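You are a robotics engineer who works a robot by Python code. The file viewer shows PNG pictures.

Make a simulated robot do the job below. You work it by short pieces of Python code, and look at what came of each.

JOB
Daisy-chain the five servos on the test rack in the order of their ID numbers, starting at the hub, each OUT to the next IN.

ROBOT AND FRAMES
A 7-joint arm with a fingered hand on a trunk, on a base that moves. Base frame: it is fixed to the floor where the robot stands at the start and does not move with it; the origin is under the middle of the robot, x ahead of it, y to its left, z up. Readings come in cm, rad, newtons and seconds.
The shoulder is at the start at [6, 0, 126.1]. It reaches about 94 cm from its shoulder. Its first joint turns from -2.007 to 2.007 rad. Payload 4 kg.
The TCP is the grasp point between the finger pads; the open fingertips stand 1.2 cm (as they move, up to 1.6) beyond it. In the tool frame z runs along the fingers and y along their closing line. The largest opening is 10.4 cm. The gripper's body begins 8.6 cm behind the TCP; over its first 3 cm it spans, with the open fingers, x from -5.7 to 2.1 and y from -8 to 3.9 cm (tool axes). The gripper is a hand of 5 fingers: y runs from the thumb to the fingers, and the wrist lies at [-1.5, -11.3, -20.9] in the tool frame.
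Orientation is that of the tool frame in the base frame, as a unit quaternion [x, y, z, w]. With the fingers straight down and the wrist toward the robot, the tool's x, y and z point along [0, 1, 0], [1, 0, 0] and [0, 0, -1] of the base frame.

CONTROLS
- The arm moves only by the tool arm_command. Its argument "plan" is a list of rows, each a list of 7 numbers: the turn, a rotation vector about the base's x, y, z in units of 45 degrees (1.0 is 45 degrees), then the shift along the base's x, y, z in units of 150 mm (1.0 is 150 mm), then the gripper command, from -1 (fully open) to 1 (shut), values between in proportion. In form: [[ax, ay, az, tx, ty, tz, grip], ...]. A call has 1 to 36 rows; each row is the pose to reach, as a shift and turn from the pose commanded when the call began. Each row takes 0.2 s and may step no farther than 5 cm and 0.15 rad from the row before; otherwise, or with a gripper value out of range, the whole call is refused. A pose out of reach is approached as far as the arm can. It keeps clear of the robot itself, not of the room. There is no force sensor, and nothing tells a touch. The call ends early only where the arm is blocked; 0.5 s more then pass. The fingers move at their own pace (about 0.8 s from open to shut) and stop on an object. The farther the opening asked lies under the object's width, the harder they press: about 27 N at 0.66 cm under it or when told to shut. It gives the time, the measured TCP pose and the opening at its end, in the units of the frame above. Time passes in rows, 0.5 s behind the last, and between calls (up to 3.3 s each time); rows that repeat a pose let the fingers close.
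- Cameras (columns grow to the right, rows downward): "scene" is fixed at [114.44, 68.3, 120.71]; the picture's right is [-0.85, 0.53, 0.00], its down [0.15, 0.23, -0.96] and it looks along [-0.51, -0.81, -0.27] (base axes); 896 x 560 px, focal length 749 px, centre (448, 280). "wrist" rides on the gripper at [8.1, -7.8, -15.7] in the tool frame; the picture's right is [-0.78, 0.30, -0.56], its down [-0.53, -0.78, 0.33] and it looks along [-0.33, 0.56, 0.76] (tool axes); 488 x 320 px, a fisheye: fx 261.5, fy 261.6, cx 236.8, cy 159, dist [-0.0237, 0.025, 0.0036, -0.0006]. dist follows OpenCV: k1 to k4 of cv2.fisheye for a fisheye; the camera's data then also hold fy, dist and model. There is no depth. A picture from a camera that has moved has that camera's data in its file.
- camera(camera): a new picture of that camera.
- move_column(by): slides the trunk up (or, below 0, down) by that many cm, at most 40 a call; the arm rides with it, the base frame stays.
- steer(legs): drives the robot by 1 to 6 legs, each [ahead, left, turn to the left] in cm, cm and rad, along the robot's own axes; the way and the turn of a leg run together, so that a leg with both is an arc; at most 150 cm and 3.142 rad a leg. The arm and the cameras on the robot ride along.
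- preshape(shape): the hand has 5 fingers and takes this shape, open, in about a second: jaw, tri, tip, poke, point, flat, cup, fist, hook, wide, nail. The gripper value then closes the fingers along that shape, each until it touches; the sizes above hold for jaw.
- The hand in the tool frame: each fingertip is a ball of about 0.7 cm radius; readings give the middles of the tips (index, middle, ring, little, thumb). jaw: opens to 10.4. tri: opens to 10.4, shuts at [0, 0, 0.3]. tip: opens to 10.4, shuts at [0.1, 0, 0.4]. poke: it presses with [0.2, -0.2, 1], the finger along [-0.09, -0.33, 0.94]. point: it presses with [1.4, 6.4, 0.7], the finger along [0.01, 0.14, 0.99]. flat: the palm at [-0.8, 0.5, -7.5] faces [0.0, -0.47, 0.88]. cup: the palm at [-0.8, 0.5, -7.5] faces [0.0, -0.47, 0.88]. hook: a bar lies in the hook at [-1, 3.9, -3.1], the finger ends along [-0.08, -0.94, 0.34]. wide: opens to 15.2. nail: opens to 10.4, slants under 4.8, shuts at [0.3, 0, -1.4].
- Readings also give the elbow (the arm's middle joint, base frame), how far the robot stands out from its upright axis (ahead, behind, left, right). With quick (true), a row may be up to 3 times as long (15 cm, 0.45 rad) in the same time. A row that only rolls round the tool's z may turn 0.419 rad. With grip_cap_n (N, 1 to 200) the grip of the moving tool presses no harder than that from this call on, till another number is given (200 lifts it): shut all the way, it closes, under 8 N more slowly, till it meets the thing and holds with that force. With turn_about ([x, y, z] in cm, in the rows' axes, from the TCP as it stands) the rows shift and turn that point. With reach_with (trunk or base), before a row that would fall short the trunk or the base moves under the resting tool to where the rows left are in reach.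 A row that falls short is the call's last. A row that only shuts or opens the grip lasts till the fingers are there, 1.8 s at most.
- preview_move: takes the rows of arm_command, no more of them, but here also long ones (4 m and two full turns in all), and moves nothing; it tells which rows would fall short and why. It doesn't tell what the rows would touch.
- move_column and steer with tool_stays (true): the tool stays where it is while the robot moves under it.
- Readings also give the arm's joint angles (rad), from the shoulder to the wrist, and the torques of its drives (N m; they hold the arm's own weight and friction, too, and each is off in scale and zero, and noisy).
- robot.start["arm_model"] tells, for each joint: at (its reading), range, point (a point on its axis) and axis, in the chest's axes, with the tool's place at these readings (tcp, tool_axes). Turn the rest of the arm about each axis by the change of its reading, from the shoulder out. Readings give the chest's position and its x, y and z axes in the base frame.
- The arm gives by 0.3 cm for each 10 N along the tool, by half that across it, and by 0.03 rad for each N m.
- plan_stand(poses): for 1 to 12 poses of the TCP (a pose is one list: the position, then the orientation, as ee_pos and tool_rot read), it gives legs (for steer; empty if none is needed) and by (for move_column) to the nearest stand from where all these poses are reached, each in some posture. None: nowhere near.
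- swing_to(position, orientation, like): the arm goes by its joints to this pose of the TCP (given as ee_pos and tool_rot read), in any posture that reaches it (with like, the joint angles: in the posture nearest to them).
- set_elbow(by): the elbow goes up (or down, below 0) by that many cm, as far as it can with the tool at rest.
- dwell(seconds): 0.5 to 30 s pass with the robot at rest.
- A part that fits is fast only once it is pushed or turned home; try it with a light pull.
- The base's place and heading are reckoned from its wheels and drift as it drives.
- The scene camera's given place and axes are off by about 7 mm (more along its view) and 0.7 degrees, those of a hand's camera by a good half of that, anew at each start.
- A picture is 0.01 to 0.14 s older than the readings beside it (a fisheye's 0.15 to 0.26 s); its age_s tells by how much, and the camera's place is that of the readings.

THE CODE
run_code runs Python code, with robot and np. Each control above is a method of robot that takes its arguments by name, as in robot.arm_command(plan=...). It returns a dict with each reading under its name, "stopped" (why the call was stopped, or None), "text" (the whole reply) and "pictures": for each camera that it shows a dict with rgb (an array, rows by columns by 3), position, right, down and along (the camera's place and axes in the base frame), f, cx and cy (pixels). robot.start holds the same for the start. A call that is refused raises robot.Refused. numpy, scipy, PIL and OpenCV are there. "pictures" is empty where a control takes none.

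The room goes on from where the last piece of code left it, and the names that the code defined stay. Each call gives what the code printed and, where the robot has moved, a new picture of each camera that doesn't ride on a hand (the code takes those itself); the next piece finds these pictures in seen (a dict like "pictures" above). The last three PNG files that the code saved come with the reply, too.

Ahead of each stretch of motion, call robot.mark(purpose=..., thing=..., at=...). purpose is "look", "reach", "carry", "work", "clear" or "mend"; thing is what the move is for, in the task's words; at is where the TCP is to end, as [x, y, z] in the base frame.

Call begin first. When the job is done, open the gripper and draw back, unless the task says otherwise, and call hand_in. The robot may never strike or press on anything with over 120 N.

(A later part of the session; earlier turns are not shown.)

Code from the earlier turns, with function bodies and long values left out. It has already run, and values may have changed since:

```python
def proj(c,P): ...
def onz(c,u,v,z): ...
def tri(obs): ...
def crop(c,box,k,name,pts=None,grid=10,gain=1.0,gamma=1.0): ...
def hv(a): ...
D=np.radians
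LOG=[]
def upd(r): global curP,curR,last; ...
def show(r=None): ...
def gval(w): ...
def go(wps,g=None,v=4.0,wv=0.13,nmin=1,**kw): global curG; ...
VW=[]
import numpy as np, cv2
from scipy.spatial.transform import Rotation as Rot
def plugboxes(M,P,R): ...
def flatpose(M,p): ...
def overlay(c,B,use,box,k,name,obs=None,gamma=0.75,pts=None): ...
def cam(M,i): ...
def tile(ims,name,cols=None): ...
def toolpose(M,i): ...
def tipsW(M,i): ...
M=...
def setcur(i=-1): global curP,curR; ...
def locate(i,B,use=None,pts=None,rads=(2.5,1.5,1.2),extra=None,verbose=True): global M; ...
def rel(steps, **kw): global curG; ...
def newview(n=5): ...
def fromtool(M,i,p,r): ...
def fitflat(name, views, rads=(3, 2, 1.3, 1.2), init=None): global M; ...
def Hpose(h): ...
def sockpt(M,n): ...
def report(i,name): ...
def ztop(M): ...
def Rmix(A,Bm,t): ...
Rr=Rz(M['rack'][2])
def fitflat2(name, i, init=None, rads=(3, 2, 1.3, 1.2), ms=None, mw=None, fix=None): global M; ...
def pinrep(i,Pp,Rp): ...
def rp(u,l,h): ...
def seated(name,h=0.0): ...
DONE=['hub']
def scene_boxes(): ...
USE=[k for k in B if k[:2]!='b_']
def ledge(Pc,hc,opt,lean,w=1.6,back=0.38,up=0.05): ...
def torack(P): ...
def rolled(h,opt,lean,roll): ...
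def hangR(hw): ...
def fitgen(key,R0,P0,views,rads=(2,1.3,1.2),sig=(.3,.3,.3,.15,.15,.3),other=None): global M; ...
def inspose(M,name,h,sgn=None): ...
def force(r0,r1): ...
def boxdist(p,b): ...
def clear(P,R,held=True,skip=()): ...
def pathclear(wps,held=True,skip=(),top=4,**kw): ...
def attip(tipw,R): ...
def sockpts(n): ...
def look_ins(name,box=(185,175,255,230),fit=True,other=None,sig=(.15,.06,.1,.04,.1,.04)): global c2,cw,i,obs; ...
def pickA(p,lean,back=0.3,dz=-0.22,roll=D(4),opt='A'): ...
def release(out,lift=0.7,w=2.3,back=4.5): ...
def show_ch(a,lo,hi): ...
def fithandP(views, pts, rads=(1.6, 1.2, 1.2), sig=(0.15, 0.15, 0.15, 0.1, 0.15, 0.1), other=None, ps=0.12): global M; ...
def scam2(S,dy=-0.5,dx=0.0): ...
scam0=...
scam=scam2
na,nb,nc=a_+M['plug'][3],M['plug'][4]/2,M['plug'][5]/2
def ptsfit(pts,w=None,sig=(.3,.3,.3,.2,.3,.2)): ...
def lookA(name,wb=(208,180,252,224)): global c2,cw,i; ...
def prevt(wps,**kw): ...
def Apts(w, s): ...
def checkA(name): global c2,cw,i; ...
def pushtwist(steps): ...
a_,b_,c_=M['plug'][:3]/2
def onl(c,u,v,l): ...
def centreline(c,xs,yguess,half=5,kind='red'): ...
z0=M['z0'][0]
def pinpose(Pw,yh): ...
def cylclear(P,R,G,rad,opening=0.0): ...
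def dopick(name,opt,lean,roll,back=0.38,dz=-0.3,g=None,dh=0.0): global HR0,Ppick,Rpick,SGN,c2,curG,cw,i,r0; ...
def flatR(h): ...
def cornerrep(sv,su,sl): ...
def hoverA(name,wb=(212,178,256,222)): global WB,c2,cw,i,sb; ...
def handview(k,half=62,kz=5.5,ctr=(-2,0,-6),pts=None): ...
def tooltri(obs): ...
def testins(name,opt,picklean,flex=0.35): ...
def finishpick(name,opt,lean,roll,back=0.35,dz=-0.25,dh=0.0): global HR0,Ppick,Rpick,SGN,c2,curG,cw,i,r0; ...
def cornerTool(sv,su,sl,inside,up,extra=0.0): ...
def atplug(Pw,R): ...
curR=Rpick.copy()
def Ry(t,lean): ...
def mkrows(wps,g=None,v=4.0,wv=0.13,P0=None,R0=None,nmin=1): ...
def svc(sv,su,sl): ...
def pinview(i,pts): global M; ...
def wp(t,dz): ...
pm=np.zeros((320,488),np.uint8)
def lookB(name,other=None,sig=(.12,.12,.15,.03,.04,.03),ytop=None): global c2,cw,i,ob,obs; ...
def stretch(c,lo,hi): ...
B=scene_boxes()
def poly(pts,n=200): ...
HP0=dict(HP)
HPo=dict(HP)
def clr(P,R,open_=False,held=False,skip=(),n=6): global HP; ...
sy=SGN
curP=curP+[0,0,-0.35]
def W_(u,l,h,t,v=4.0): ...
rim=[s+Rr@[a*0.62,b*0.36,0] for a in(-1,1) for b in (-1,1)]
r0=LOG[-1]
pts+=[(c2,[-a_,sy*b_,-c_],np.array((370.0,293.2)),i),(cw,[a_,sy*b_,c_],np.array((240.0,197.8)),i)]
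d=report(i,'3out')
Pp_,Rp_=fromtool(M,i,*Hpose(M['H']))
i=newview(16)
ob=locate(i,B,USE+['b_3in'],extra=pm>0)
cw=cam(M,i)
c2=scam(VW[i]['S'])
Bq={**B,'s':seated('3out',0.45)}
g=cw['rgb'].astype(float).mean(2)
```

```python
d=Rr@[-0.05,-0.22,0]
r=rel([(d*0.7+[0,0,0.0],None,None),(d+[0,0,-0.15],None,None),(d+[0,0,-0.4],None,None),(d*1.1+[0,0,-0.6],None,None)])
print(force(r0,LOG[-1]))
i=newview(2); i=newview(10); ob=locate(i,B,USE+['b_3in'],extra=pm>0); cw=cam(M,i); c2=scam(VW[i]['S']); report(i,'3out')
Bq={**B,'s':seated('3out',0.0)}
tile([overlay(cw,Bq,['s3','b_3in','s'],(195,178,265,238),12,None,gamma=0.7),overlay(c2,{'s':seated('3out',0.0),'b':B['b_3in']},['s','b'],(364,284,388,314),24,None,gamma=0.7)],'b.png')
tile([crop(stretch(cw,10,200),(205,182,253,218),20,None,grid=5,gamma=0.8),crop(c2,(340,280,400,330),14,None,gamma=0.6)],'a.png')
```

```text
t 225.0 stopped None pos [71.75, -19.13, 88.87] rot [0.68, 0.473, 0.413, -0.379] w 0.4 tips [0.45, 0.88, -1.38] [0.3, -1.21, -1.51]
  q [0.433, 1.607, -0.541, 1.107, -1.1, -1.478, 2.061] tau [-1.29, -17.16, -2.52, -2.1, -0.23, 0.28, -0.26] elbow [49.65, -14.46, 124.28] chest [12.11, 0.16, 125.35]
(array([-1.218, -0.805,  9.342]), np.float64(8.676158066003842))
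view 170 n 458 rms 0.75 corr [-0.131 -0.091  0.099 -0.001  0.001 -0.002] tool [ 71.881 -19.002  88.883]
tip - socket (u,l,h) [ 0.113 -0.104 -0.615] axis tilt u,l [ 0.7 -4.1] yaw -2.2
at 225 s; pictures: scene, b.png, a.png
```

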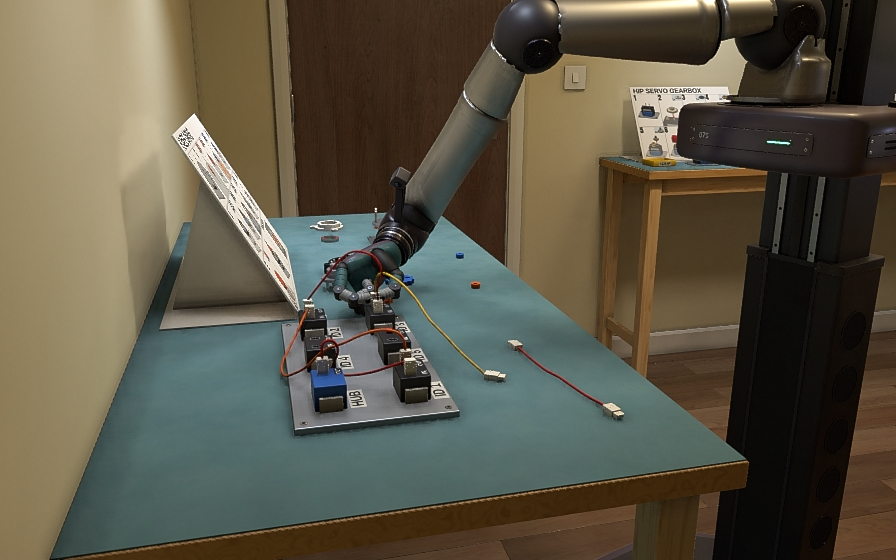

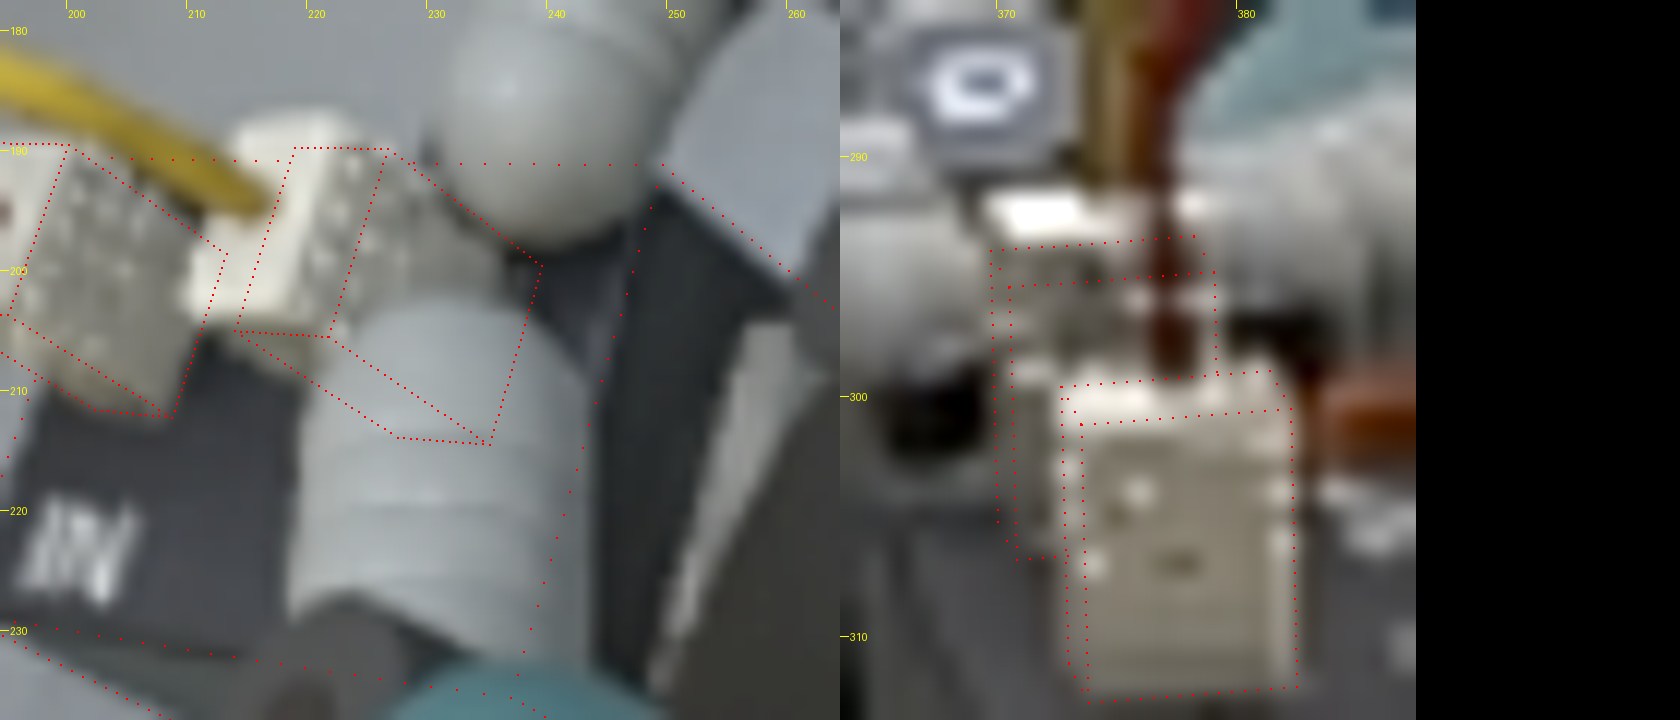

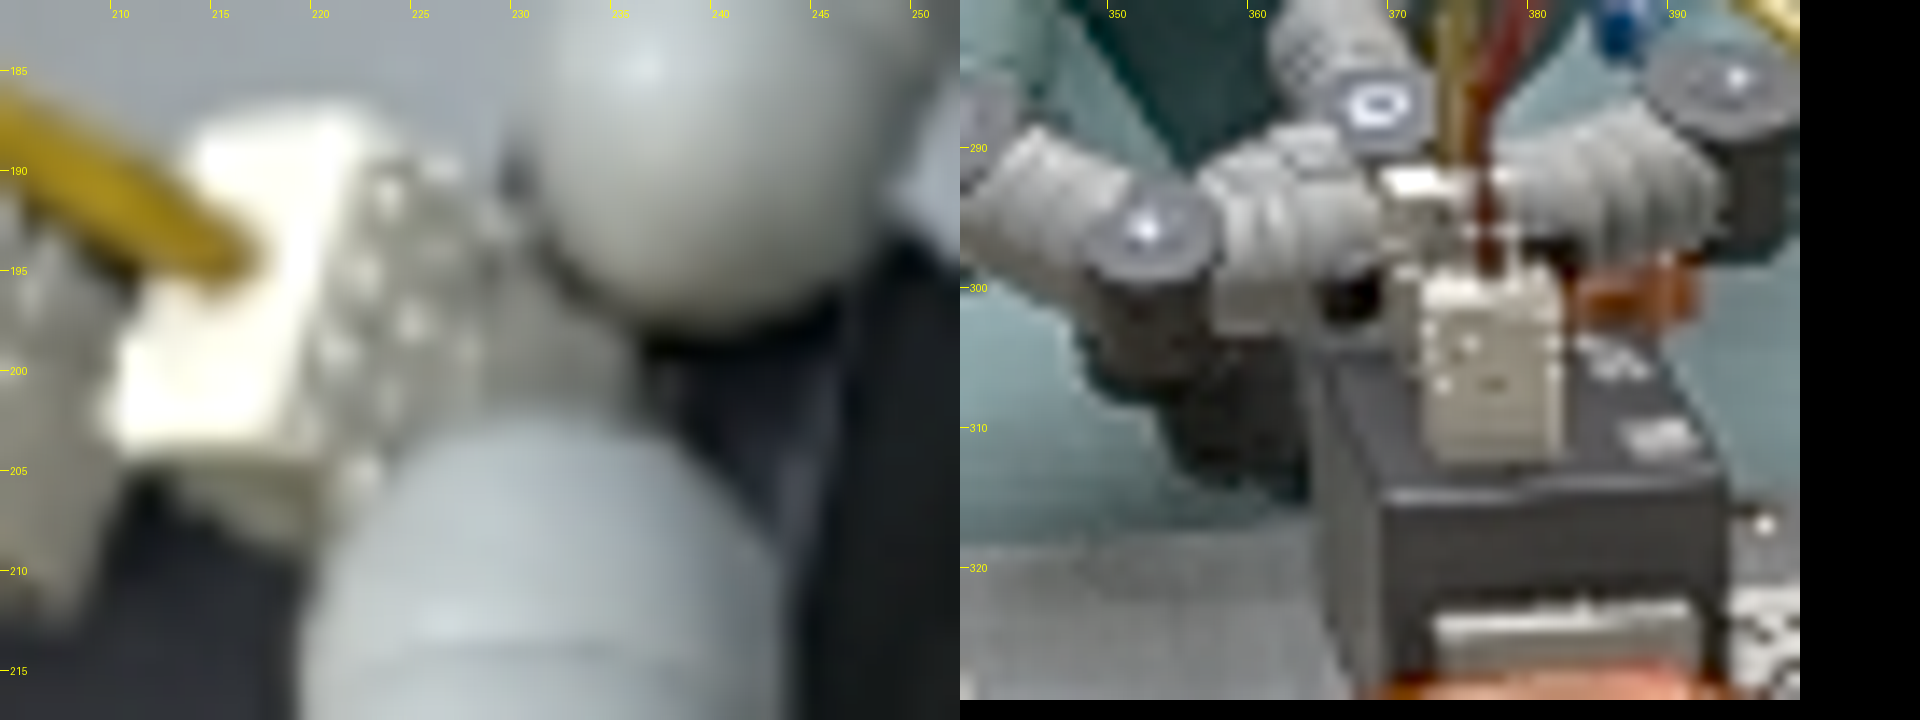

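```python
d=Rr@[-0.03,0.06,0]
r=rel([(d+[0,0,-0.2],None,None),(d+[0,0,-0.4],None,None),(d+[0,0,-0.6],None,None)])
print(force(r0,LOG[-1]))
i=newview(2); i=newview(10); ob=locate(i,B,USE+['b_3in'],extra=pm>0); cw=cam(M,i); c2=scam(VW[i]['S']); report(i,'3out')
Bq={**B,'s':seated('3out',0.0)}
tile([overlay(cw,Bq,['s3','b_3in','s'],(190,178,260,238),12,None,gamma=0.7),overlay(c2,{'s':seated('3out',0.0),'b':B['b_3in']},['s','b'],(364,284,388,314),24,None,gamma=0.7)],'b.png')
tile([crop(stretch(cw,10,200),(205,182,253,218),20,None,grid=5,gamma=0.8),crop(c2,(340,280,400,330),14,None,gamma=0.6)],'a.png')
```

```text
t 226.0 stopped None pos [71.76, -19.15, 88.52] rot [0.679, 0.474, 0.416, -0.376] w 0.42 tips [0.46, 0.76, -1.4] [0.3, -1.21, -1.51]
  q [0.436, 1.618, -0.538, 1.094, -1.094, -1.477, 2.056] tau [-2.06, -13.19, -1.56, -1.22, -1.05, 1.58, -0.55] elbow [49.58, -14.76, 123.73] chest [12.11, 0.0, 125.39]
(array([-2.999, -2.348, 16.833]), np.float64(15.24215438419098))
view 172 n 487 rms 0.82 corr [-0.18  -0.124  0.107 -0.004  0.    -0.   ] tool [ 71.876 -19.01   88.545]
tip - socket (u,l,h) [ 0.112 -0.113 -0.953] axis tilt u,l [ 0.7 -4. ] yaw -2.2
at 226 s; pictures: scene, b.png, a.png
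```

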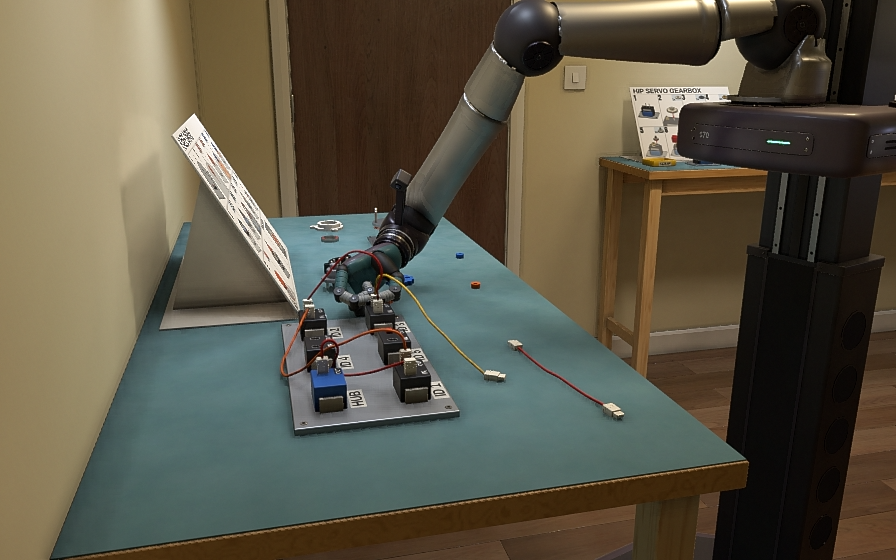

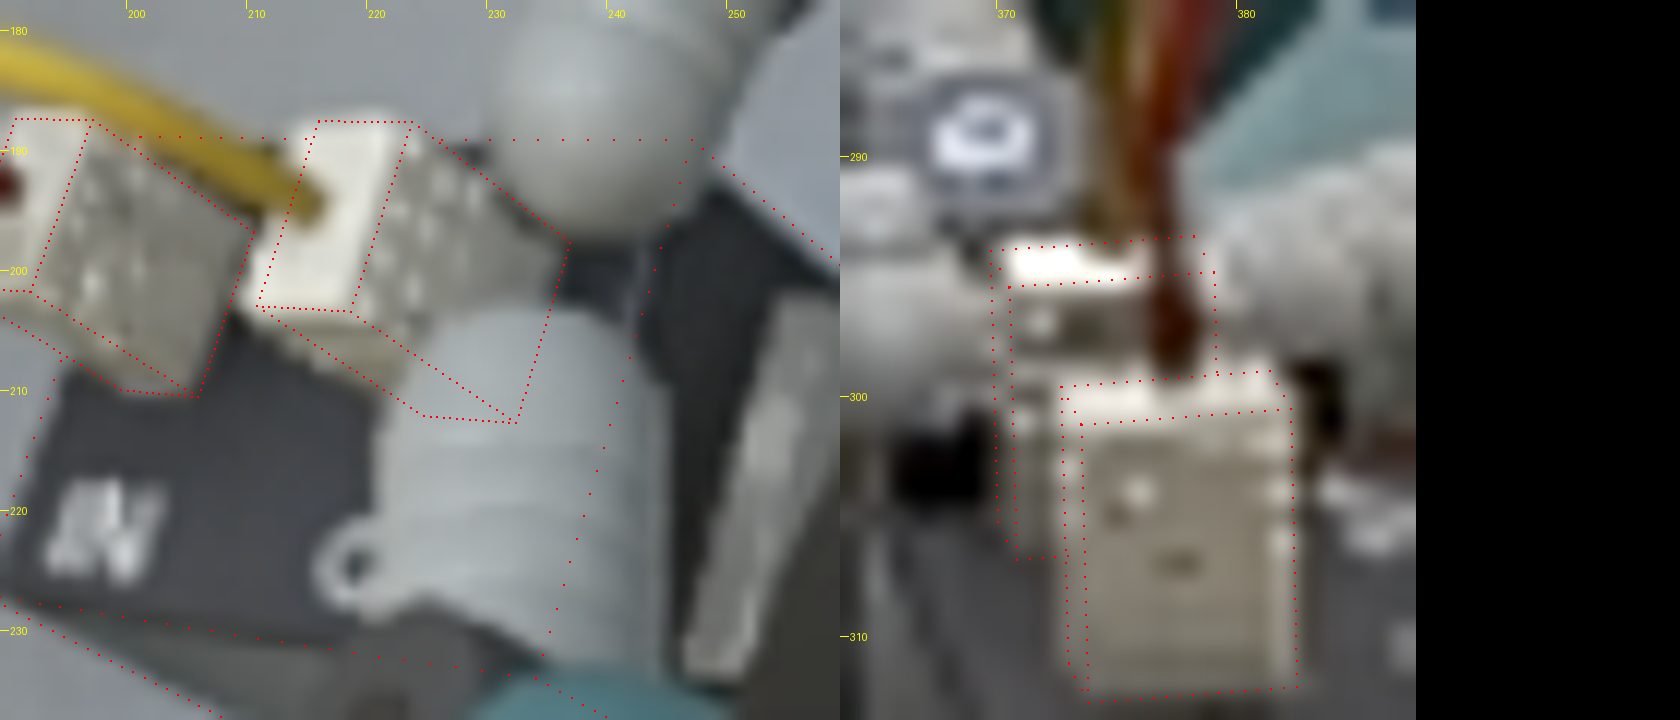

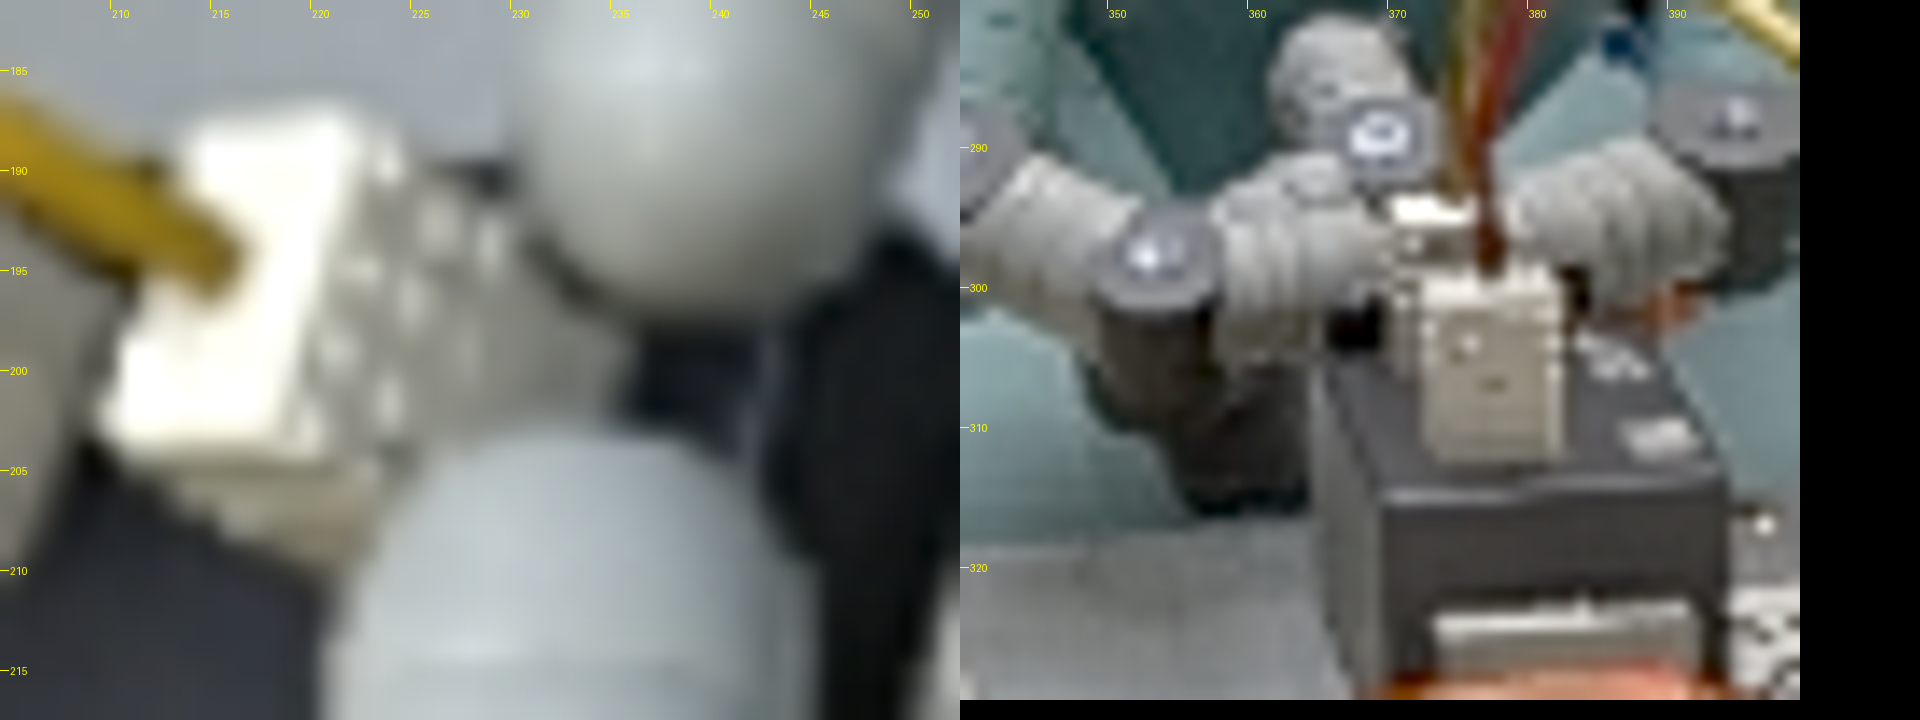

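```python
c0=scam0(VW[i]['S'])
tile([crop(cw,(0,0,488,320),2,None,grid=50,gamma=0.7),crop(c0,(470,358,520,392),18,None,grid=5,gamma=0.8)],'c.png')
for px in [(485.5,372.5),(500,374.5),(504,377)]: X=onz(c0,*px,z0+0.7); print(X.round(2),torack(X).round(2))
```

```text
[68.15  1.87 85.8 ] [-13.98   7.2    0.7 ]
[67.06  3.23 85.8 ] [-15.44   8.17   0.7 ]
[67.09  4.06 85.8 ] [-15.66   8.96   0.7 ]
at 226 s; pictures: c.png
```

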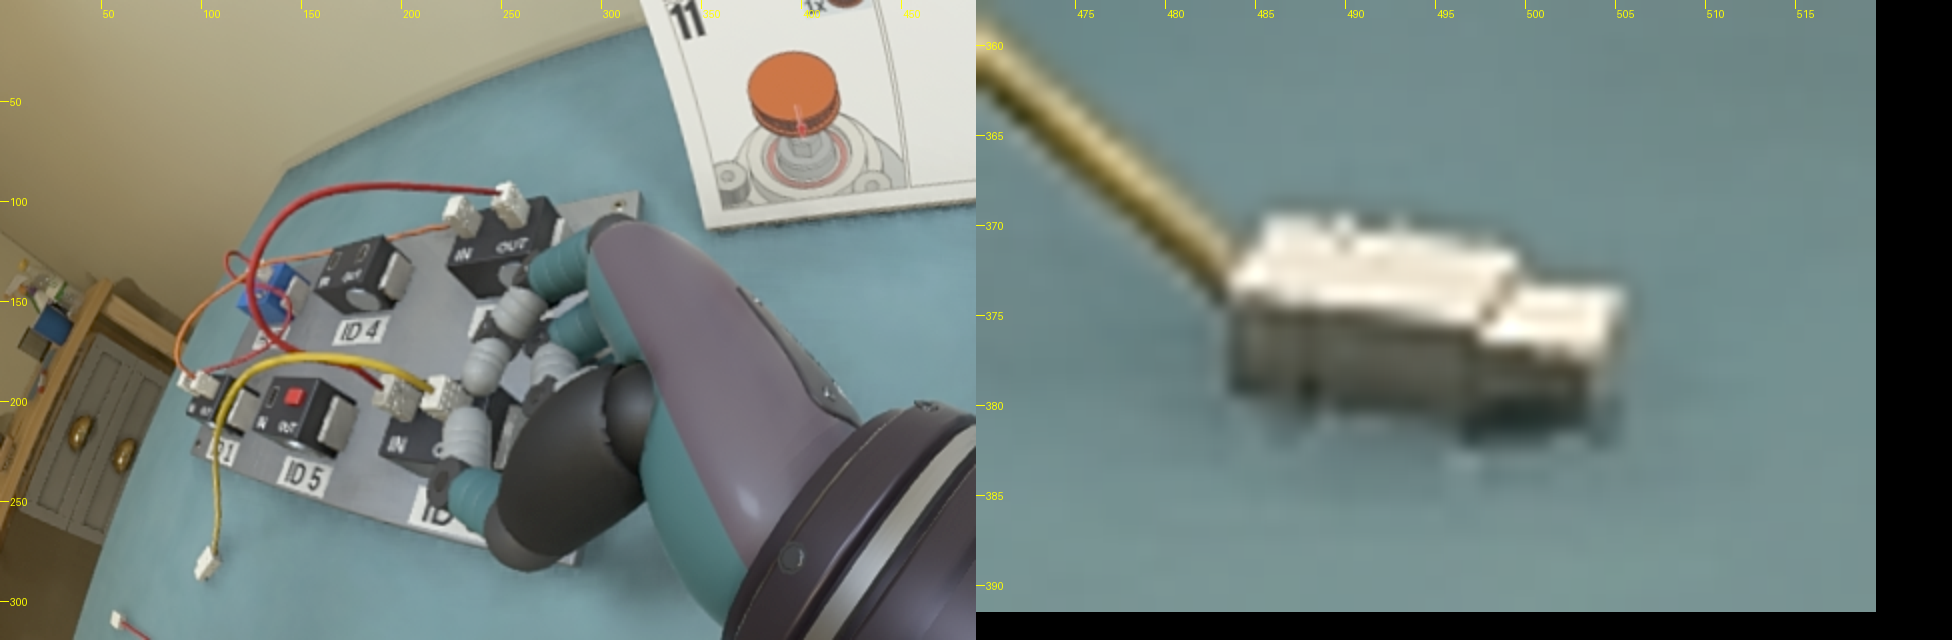

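```python
cs4=np.array([onz(c0,*px,z0+0.7) for px in [(485.5,369.7),(499.8,371.3),(497.3,375.4),(483.6,373.9)]]); ce=cs4.mean(0); dv=(cs4[1]+cs4[2]-cs4[0]-cs4[3])
o=fitflat('Yl',[(c0,None)],init=[ce[0],ce[1],np.arctan2(dv[1],dv[0])],rads=(1.5,1.2,1.2)); print(torack([*M['pYl'][:2],z0]),np.degrees(M['pYl'][2]-M['rack'][2]))
Bf=dict(zip(('bF','nF'),plugboxes(M,*flatpose(M,M['pYl']))))
tile([overlay(c0,Bf,list(Bf),(470,358,520,392),16,None,gamma=.8),overlay(cw,Bf,list(Bf),(85,265,125,299),16,None,gamma=.8)],'a.png')
DONE.append('3out'); B=scene_boxes()
for opt,L in (('B',28),('B',35),('A',38)):
    Pp,Rp=pickA(M['pYl'],D(L),back=0.35,dz=-0.28,roll=D(4),opt=opt); print(opt,L,clr(Pp,Rp,True,skip=('idx','thumb')),np.round(Rot.from_matrix(Rp).as_quat(),3))
    print(robot.plan_stand(poses=[[*map(float,Pp),*map(float,Rot.from_matrix(Rp).as_quat())]])['text'][:200])
for L in (28,35): testins('4in','B',D(L))
```

```text
Yl [67.595  2.274  2.31 ] 132.4 sd [0.024 0.023 0.034] n 41 rms 0.88
[-14.633   7.418   0.   ] 150.22546629090695
B 28 [('lpip', -0.4, 'plate'), ('dip', -0.1, 'table'), ('rpip', 0.1, 'table'), ('rdip', 0.3, 'table'), ('tip', 0.4, 'table'), ('mdip', 0.5, 'table')] [ 0.384  0.891  0.129 -0.207]
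legs: []
by: 0.0
B 35 [('lpip', -0.7, 'plate'), ('rpip', -0.4, 'table'), ('rdip', -0.1, 'table'), ('dip', -0.1, 'table'), ('ldip', -0.0, 'table'), ('tip', 0.3, 'table')] [ 0.375  0.876  0.152 -0.261]
legs: []
by: -10.0
A 38 [('dip', -0.3, 'table'), ('tip', 0.2, 'table'), ('cam', 0.8, 'b_hub'), ('pip', 1.1, 'table'), ('thenar', 1.4, 's1'), ('tmp', 1.6, 'plate')] [ 0.86  -0.392 -0.311 -0.101]
legs: [[15.0, 0.0, 0.0]]
by: -10.0
4in B insert lean 62 [('dip', 0.9, 's4'), ('tip', 1.4, 's4'), ('cam', 1.9, 'plate'), ('mdip', 1.9, 's4'), ('imcp', 2.2, 'b_hub')]
4in B insert lean 55 [('dip', 0.9, 's4'), ('tip', 1.4, 's4'), ('mdip', 2.0, 's4'), ('imcp', 2.7, 'b_hub'), ('pip', 2.9, 's4')]
at 226 s; pictures: scene, a.png
```

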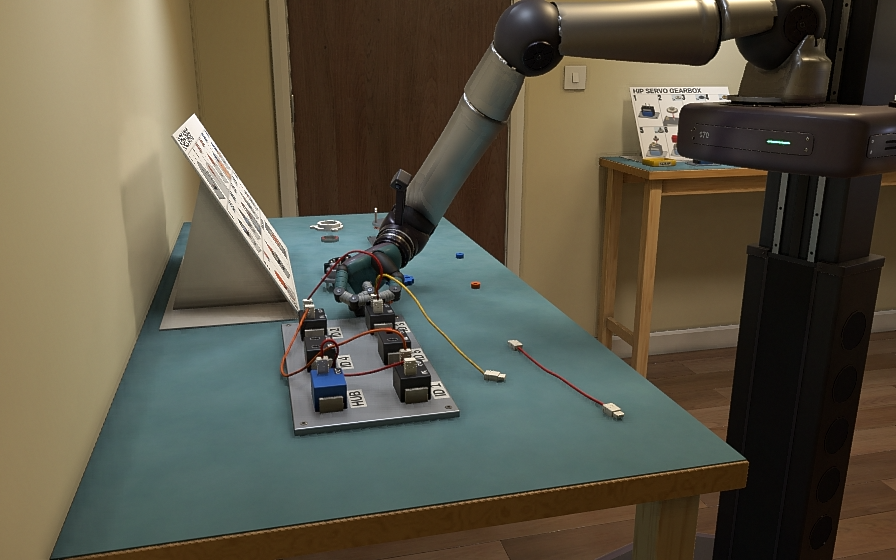

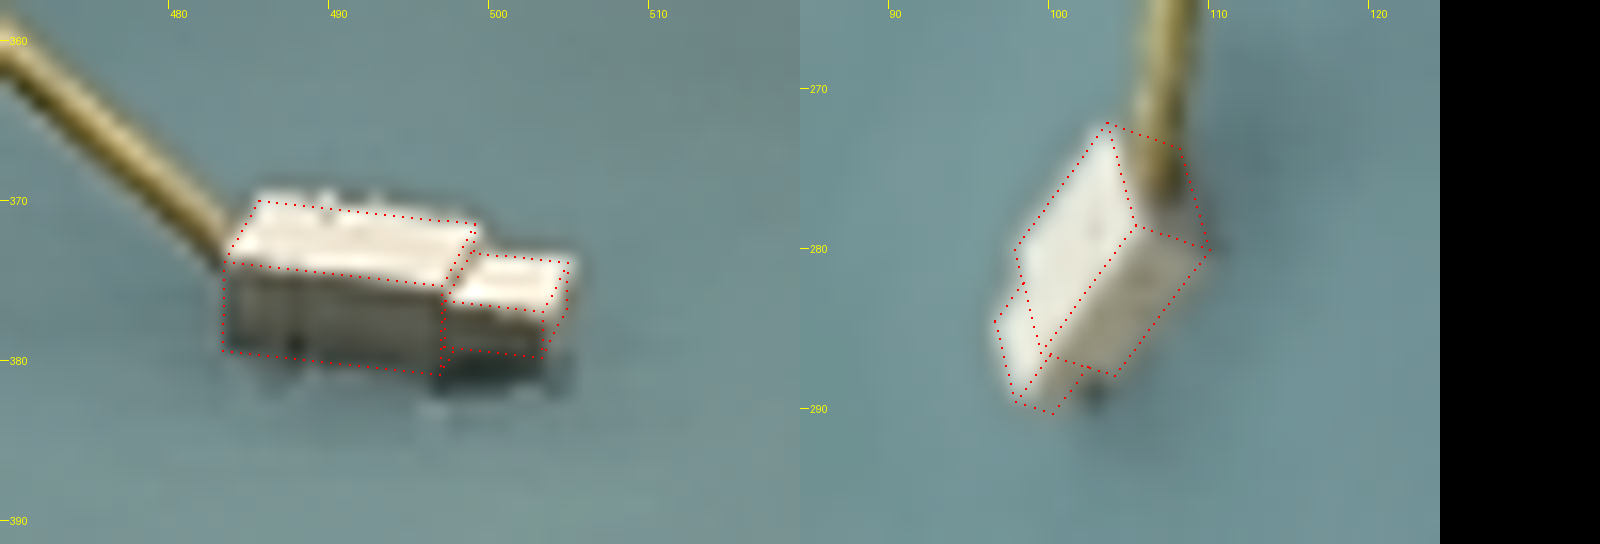

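```python
def cable3(spx,wpoly,cs,cwv):
    ws=poly(wpoly,400); out=[]
    for px in spx:
        res=[tri([(cs,*px),(cwv,*w_)]) for w_ in ws]; k=np.argmin([np.abs(np.array(r_[1])).sum() for r_ in res]); out.append(res[k][0]); print(torack(res[k][0]).round(1),np.abs(np.array(res[k][1])).sum().round(1),end=' | ')
    print(); return np.array(out)
def colmask(c,kind):
    a=c['rgb'].astype(float); r_,g_,b_0=a[...,0],a[...,1],a[...,2]
    return (r_>b_0*1.7+10)&(g_>r_*0.7)&(g_>b_0*1.5) if kind=='y' else None
my=colmask(c2,'y'); sp=[]
for y in range(280,370,9):
    xs=np.where(my[y,385:486])[0]+385
    if len(xs): sp.append((xs.mean(),y))
print(np.round(sp,1))
YC=cable3([(383,275)]+sp,[(215,194),(190,183),(160,177),(135,181),(118,192),(109,212),(108,240),(107,272)],c2,cw)
def cableclear(wps,C,open_=True,**kw):
    rows=mkrows(wps,**kw); best={}; Cd=np.concatenate([np.linspace(C[k],C[k+1],5) for k in range(len(C)-1)])
    for n,r_ in enumerate(rows):
        P=curP+15*np.array(r_[3:6]); R=Rot.from_rotvec(np.array(r_[:3])*np.pi/4).as_matrix()@curR
        for k,(v,rad) in (HPo if open_ else HP0).items():
            d=np.linalg.norm(Cd-(P+R@np.array(v)),axis=1).min()-rad-0.15
            if k not in best or d<best[k][0]: best[k]=(round(float(d),1),n+1)
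    print('cable',sorted(best.items(),key=lambda kv:kv[1][0])[:6])
def pickoff(p,L,roll,opt,dh,off,back=0.32,dz=-0.28):
    q=p+[0,0,dh]; q[:2]+=-back*hv(p[2])[:2]+back*hv(q[2])[:2]
    Pp,Rp=pickA(q,L,back=back,dz=dz,roll=roll,opt=opt); y=Rp[:,1].copy(); y[2]=0
    return Pp+off*y,Rp
for L,dh in ((26,-5),(24,-5),(26,-10)):
    Pp,Rp=pickoff(M['pYl'],D(L),D(4),'B',D(dh),-0.35); print(L,dh,clr(Pp+[0,0,0.13],Rp,True,skip=('idx','thumb')))
for L in (22,25): testins('4in','B',D(L))
```

```text
[[395.7 280. ]
 [405.5 289. ]
 [413.5 298. ]
 [419.5 307. ]
 [425.  316. ]
 [433.5 325. ]
 [442.5 334. ]
 [451.  343. ]
 [459.5 352. ]
 [469.5 361. ]]
[-4.7 -8.2  8.8] 0.0 | [-5.9 -5.4  8.9] 0.2 | [-6.7 -3.6  8.2] 0.3 | [-7.5 -2.1  7.4] 0.1 | [-7.9 -0.8  6.6] 0.0 | [-8.3  0.4  5.8] 0.0 | [-9.2  1.4  4.9] 0.1 | [-10.    2.4   4. ] 0.1 | [-10.8   3.5   3.2] 0.0 | [-11.6   4.5   2.4] 0.2 | [-12.5   5.5   1.6] 0.2 | 
26 -5 [('dip', 0.0, 'table'), ('lpip', 0.1, 'plate'), ('rpip', 0.4, 'table'), ('tip', 0.5, 'table'), ('rdip', 0.6, 'table'), ('mdip', 0.7, 'table')]
24 -5 [('dip', 0.0, 'table'), ('lpip', 0.2, 'plate'), ('rpip', 0.5, 'table'), ('tip', 0.5, 'table'), ('rdip', 0.7, 'table'), ('mdip', 0.8, 'table')]
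26 -10 [('dip', 0.0, 'table'), ('lpip', 0.2, 'plate'), ('rpip', 0.4, 'table'), ('tip', 0.5, 'table'), ('rdip', 0.6, 'table'), ('mdip', 0.7, 'table')]
4in B insert lean 68 [('cam', 0.4, 'plate'), ('dip', 0.9, 's4'), ('tip', 1.3, 's4'), ('palm', 1.5, 'b_hub'), ('thenar', 1.8, 'shub')]
4in B insert lean 65 [('dip', 0.9, 's4'), ('cam', 1.1, 'plate'), ('tip', 1.3, 's4'), ('mdip', 1.9, 's4'), ('palm', 1.9, 'b_hub')]
at 226 s; pictures: none, as the robot has not moved
```

```python
r=rel([([0,0,-0.15],None,None)]); print(force(r0,LOG[-1]))
robot.mark(purpose='clear',thing='yellow plug in ID3 OUT',at=[float(x) for x in curP+Rr@[0,-2.5,2.5]])
rows=[np.r_[0,0,0,np.array(s)/15,g].tolist() for s,g in [([0,0,0.5],1.0),([0,0,0.7],gval(1.5)),([0,0,0.8],gval(2.3))]]
r=robot.arm_command(plan=rows); curG=gval(2.3); upd(r); show()
LEAN=D(26); DH=D(-6)
Pp,Rp=pickoff(M['pYl'],LEAN,D(4),'B',DH,-0.35); Ph=Pp+[0,0,3.2]
wps=[(curP+Rr@[0,-1.0,0.8],curR,1.3),(curP+Rr@[-0.8,-3.2,2.8],Rmix(curR,Rp,0.08),2.5),(rp(-12,-13,10),Rmix(curR,Rp,0.35),4.0),(rp(-17.5,-3,10),Rmix(curR,Rp,0.75),4.5),(Ph+Rr@[-0.8,-0.3,3.0],Rp,4.0),(Ph,Rp,1.8)]
HP=HPo; pathclear(wps,held=False); HP=HP0; cableclear(wps,YC); t=prevt(wps); print(t)
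if 'every' in t[1]:
    robot.mark(purpose='reach',thing='left plug of the yellow cable',at=[float(x) for x in Pp])
    r=go(wps)
    i=newview(2); i=newview(6); ob=locate(i,B,USE); cw=cam(M,i); c2=scam0(VW[i]['S'])
    Bf=dict(zip(('bF','nF'),plugboxes(M,*flatpose(M,M['pYl']))))
    tile([overlay(cw,{**B,**Bf},USE+list(Bf),(0,0,488,320),2.2,None,gamma=0.7,obs=ob),overlay(scam(VW[i]['S']),B,['b_3in','b_3out'],(364,284,394,318),20,None,gamma=0.7)],'a.png')
```

```text
t 226.4 stopped None pos [71.78, -19.13, 88.52] rot [0.678, 0.476, 0.417, -0.375] w 0.43 tips [0.41, 0.87, -1.5] [0.3, -1.21, -1.51]
  q [0.438, 1.621, -0.536, 1.089, -1.093, -1.477, 2.054] tau [-2.15, -9.79, -2.47, 0.02, -1.66, 2.78, -0.6] elbow [49.67, -14.97, 123.53] chest [12.04, -0.05, 125.53]
(array([-3.007, -1.992, 22.949]), np.float64(21.303779472049836))
t 227.6 stopped None pos [71.74, -18.85, 88.54] rot [0.68, 0.473, 0.413, -0.378] w 2.89 tips [0.07, 2.49, -1.28] [0.22, -1.88, -1.47]
  q [0.429, 1.609, -0.536, 1.114, -1.1, -1.475, 2.053] tau [-0.75, -22.22, -2.6, -3.33, 0.64, -1.09, -0.04] elbow [49.98, -14.67, 124.03] chest [12.24, 0.11, 125.35]
rows 14 [('idx', (0.7, 's3', 1)), ('lpip', (0.7, 'table', 1)), ('thumb', (1.1, 's3', 1)), ('rpip', (1.2, 'plate', 1)), ('lmcp', (1.7, 'table', 1)), ('ldip', (1.8, 'table', 1))]
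cable [('ldip', (0.4, 14)), ('rdip', (1.0, 14)), ('lpip', (1.4, 14)), ('ltip', (1.4, 14)), ('mdip', (2.0, 14)), ('rpip', (2.3, 14))]
(14, 'every row is in reach')
t 231.4 stopped None pos [67.34, 2.59, 86.96] rot [0.433, 0.872, 0.131, -0.186] w 2.63 tips [0.32, 1.89, -1.37] [0.34, -1.96, -1.5]
  q [-0.213, 1.435, -0.707, 1.478, -1.22, -1.365, 1.227] tau [-0.56, -20.52, -4.39, -1.67, 0.59, -0.88, -0.06] elbow [52.22, 7.33, 130.09] chest [12.27, 0.09, 125.5]
  rows 14 err [-0.14  0.26 -0.21] [-0.05  0.13 -0.06]
view 174 n 119 rms 0.8 corr [ 0.062 -0.044  0.039 -0.    -0.    -0.   ] tool [67.474  2.613 87.012]
at 231 s; pictures: scene
```

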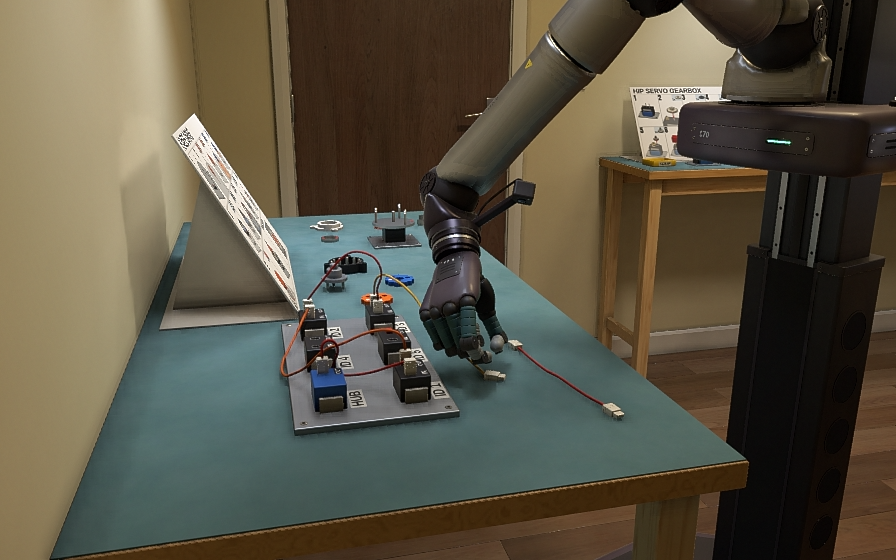

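```python
fitflat2('Yl',i,rads=(3,2,1.3,1.2)); print(torack([*M['pYl'][:2],z0]))
Bf=dict(zip(('bF','nF'),plugboxes(M,*flatpose(M,M['pYl'])))); cw=cam(M,i)
tile([overlay(cw,{**B,**Bf},USE+list(Bf),(0,0,488,320),2,None,gamma=0.7),overlay(scam(VW[i]['S']),B,['b_3in','b_3out'],(364,284,394,316),20,None,gamma=0.7)],'g.png')
```

```text
Yl [67.625  2.321  2.279] 130.6 n 196 rms 0.65 corr [ 0.035 -0.086  0.077]
[-14.619   7.472   0.   ]
at 231 s; pictures: f.png, g.png
```

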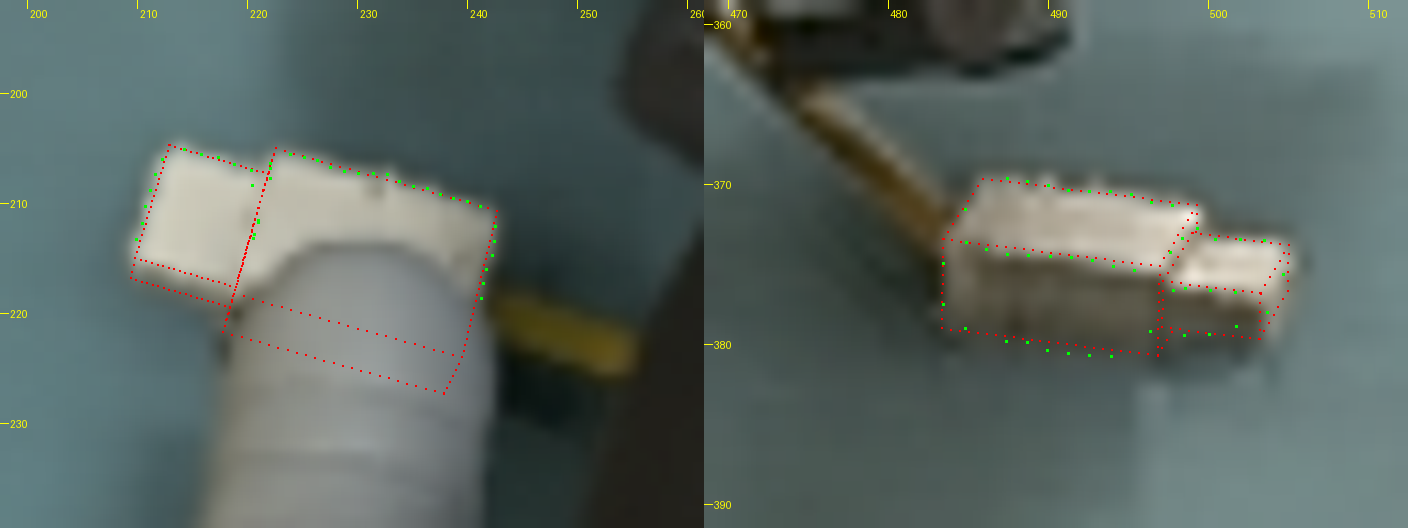

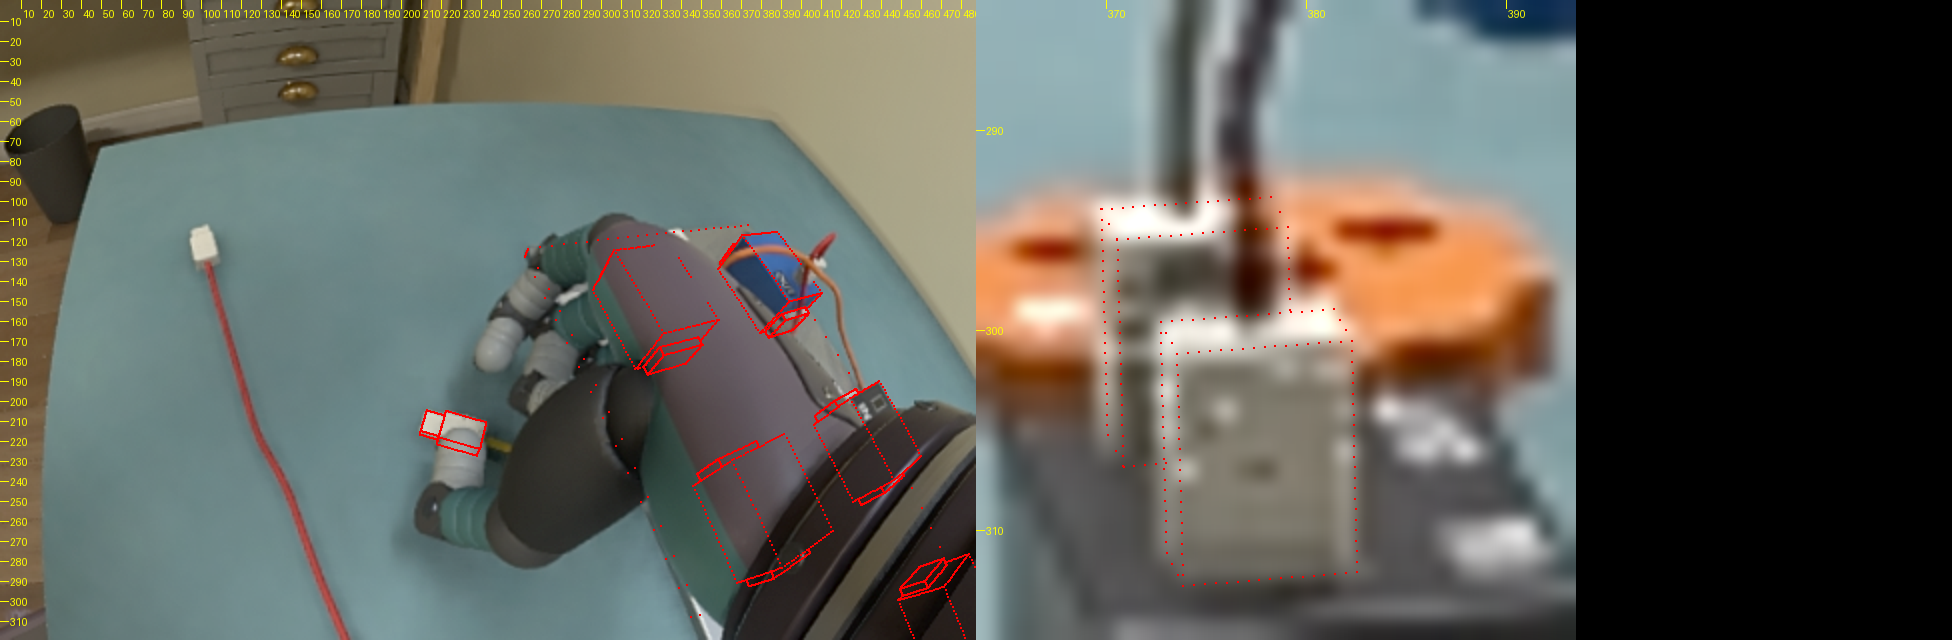

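```python
setcur(i); Pp,Rp=pickoff(M['pYl'],LEAN,D(4),'B',D(-5),-0.3); r0=LOG[-1]
r=go([(Pp+[0,0,1.6],Rp,1.0),(Pp+[0,0,0.65],Rp,0.6)]); print(force(r0,LOG[-1]))
i=newview(2); i=newview(6); cw=cam(M,i); c2=scam0(VW[i]['S'])
Bf=dict(zip(('bF','nF'),plugboxes(M,*flatpose(M,M['pYl']))))
tile([overlay(cw,Bf,list(Bf),(185,160,275,235),10,None,gamma=0.7),overlay(c2,Bf,list(Bf),(440,335,520,395),12,None,gamma=0.6)],'h.png')
```

```text
t 232.7 stopped None pos [67.46, 2.07, 84.59] rot [0.437, 0.87, 0.132, -0.186] w 2.63 tips [0.32, 1.89, -1.37] [0.34, -1.96, -1.5]
  q [-0.185, 1.489, -0.686, 1.428, -1.203, -1.346, 1.218] tau [0.05, -19.69, -3.92, -2.29, 0.64, -0.82, -0.07] elbow [52.47, 6.63, 128.58] chest [12.28, 0.09, 125.5]
  rows 4 err [-0.09 -0.33 -0.03] [-0.    0.19  0.18]
(array([-1.609, -0.006,  2.734]), np.float64(1.320698349875032))
at 233 s; pictures: scene, h.png
```

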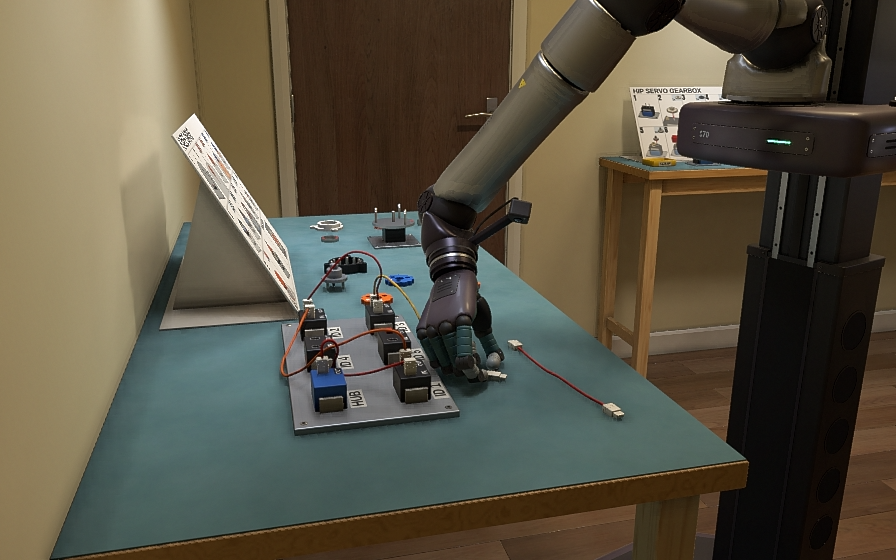

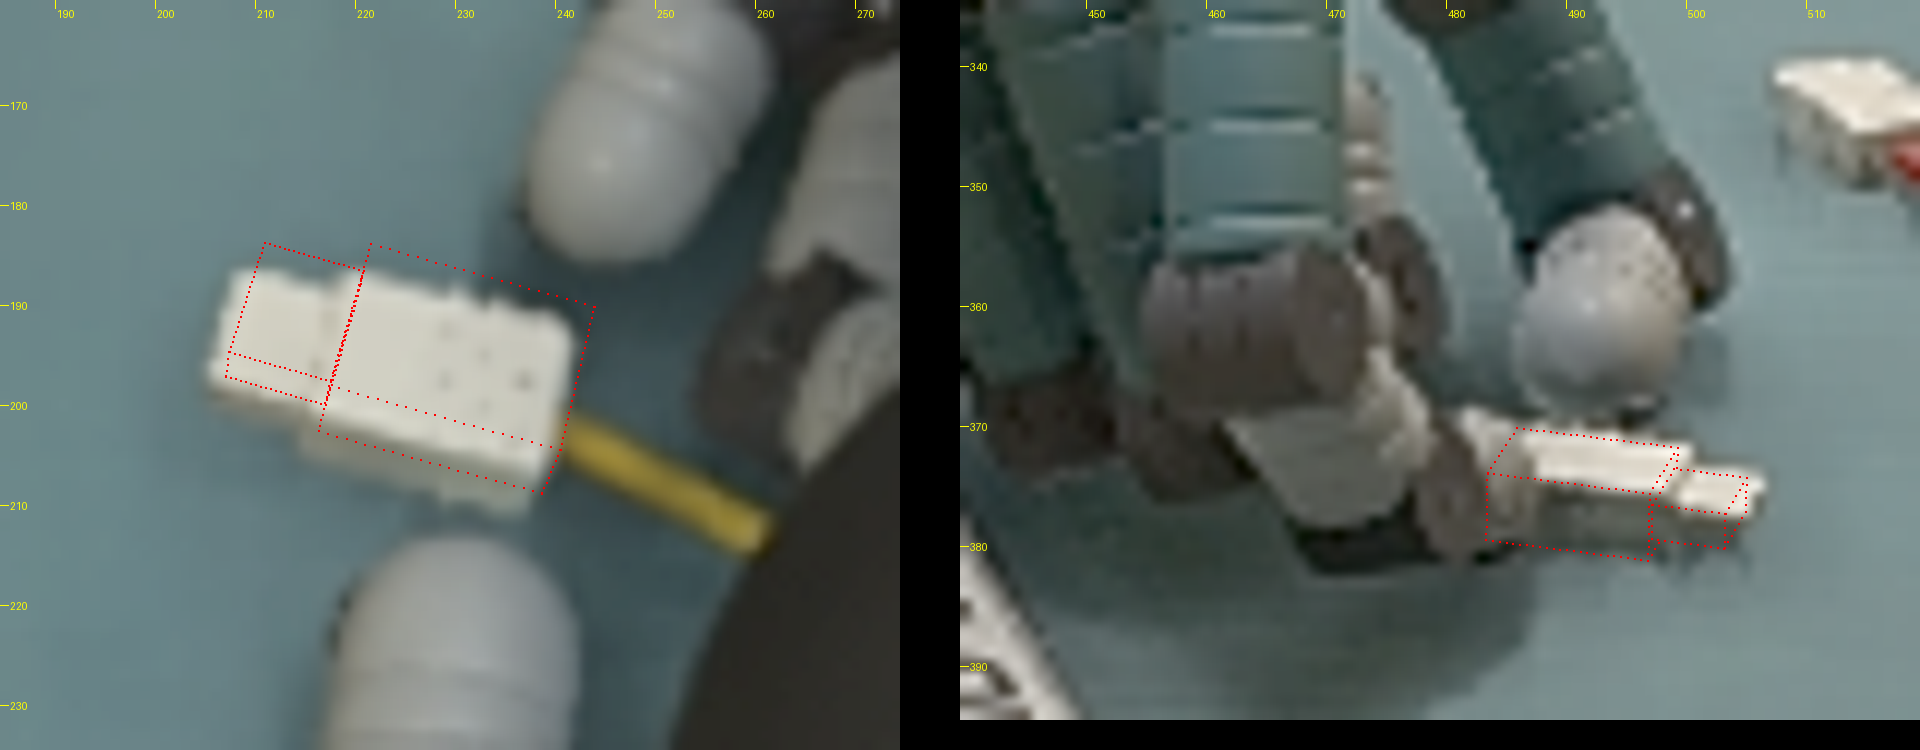

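```python
pinview_pts=None
p0=M['pYl'].copy(); p0[:2]+=0.1*hv(p0[2])[:2]; M['pYl']=p0
Pf,Rf=flatpose(M,p0); pinview(i,[(Pf+Rf@[na,nb,nc],(207.8,186.2)),(Pf+Rf@[na,-nb,nc],(204.8,197.3)),(Pf+Rf@[-a_,-b_,c_],(238.3,207.0)),(Pf+Rf@[-a_,b_,c_],(242.0,191.8))][:0]+[(Pf+Rf@[na,-nb,nc],(207.8,186.2)),(Pf+Rf@[na,nb,nc],(204.8,197.3)),(Pf+Rf@[-a_,b_,c_],(238.3,207.0)),(Pf+Rf@[-a_,-b_,c_],(242.0,191.8))])
ms_=np.zeros((560,896),bool); ms_[:,:489]=True; ms_[:369]=True
fitflat2('Yl',i,rads=(1.6,1.2,1.2),ms=ms_); pinrep(i,*flatpose(M,M['pYl'])); print(toolpose(M,i)[0],curP)
Pf,Rf=flatpose(M,M['pYl']); print('balls',(tipsW(M,i)-Pf)@Rf)
```

```text
res [ 0.6 -0.2 -0.  -0.2 -0.1 -0.  -0.3  0.6]
Yl [67.616  2.41   2.295] 131.5 n 323 rms 0.71 corr [-0.008 -0.245  0.031]
pinch in plug frame [-0.614  0.337  0.75 ] y axis [-0.103 -0.992  0.068]
[67.727  2.226 84.671] [67.46  2.07 84.59]
balls [[-0.707 -1.712  0.714]
 [-0.348  2.122  0.577]]
at 233 s; pictures: f.png
```

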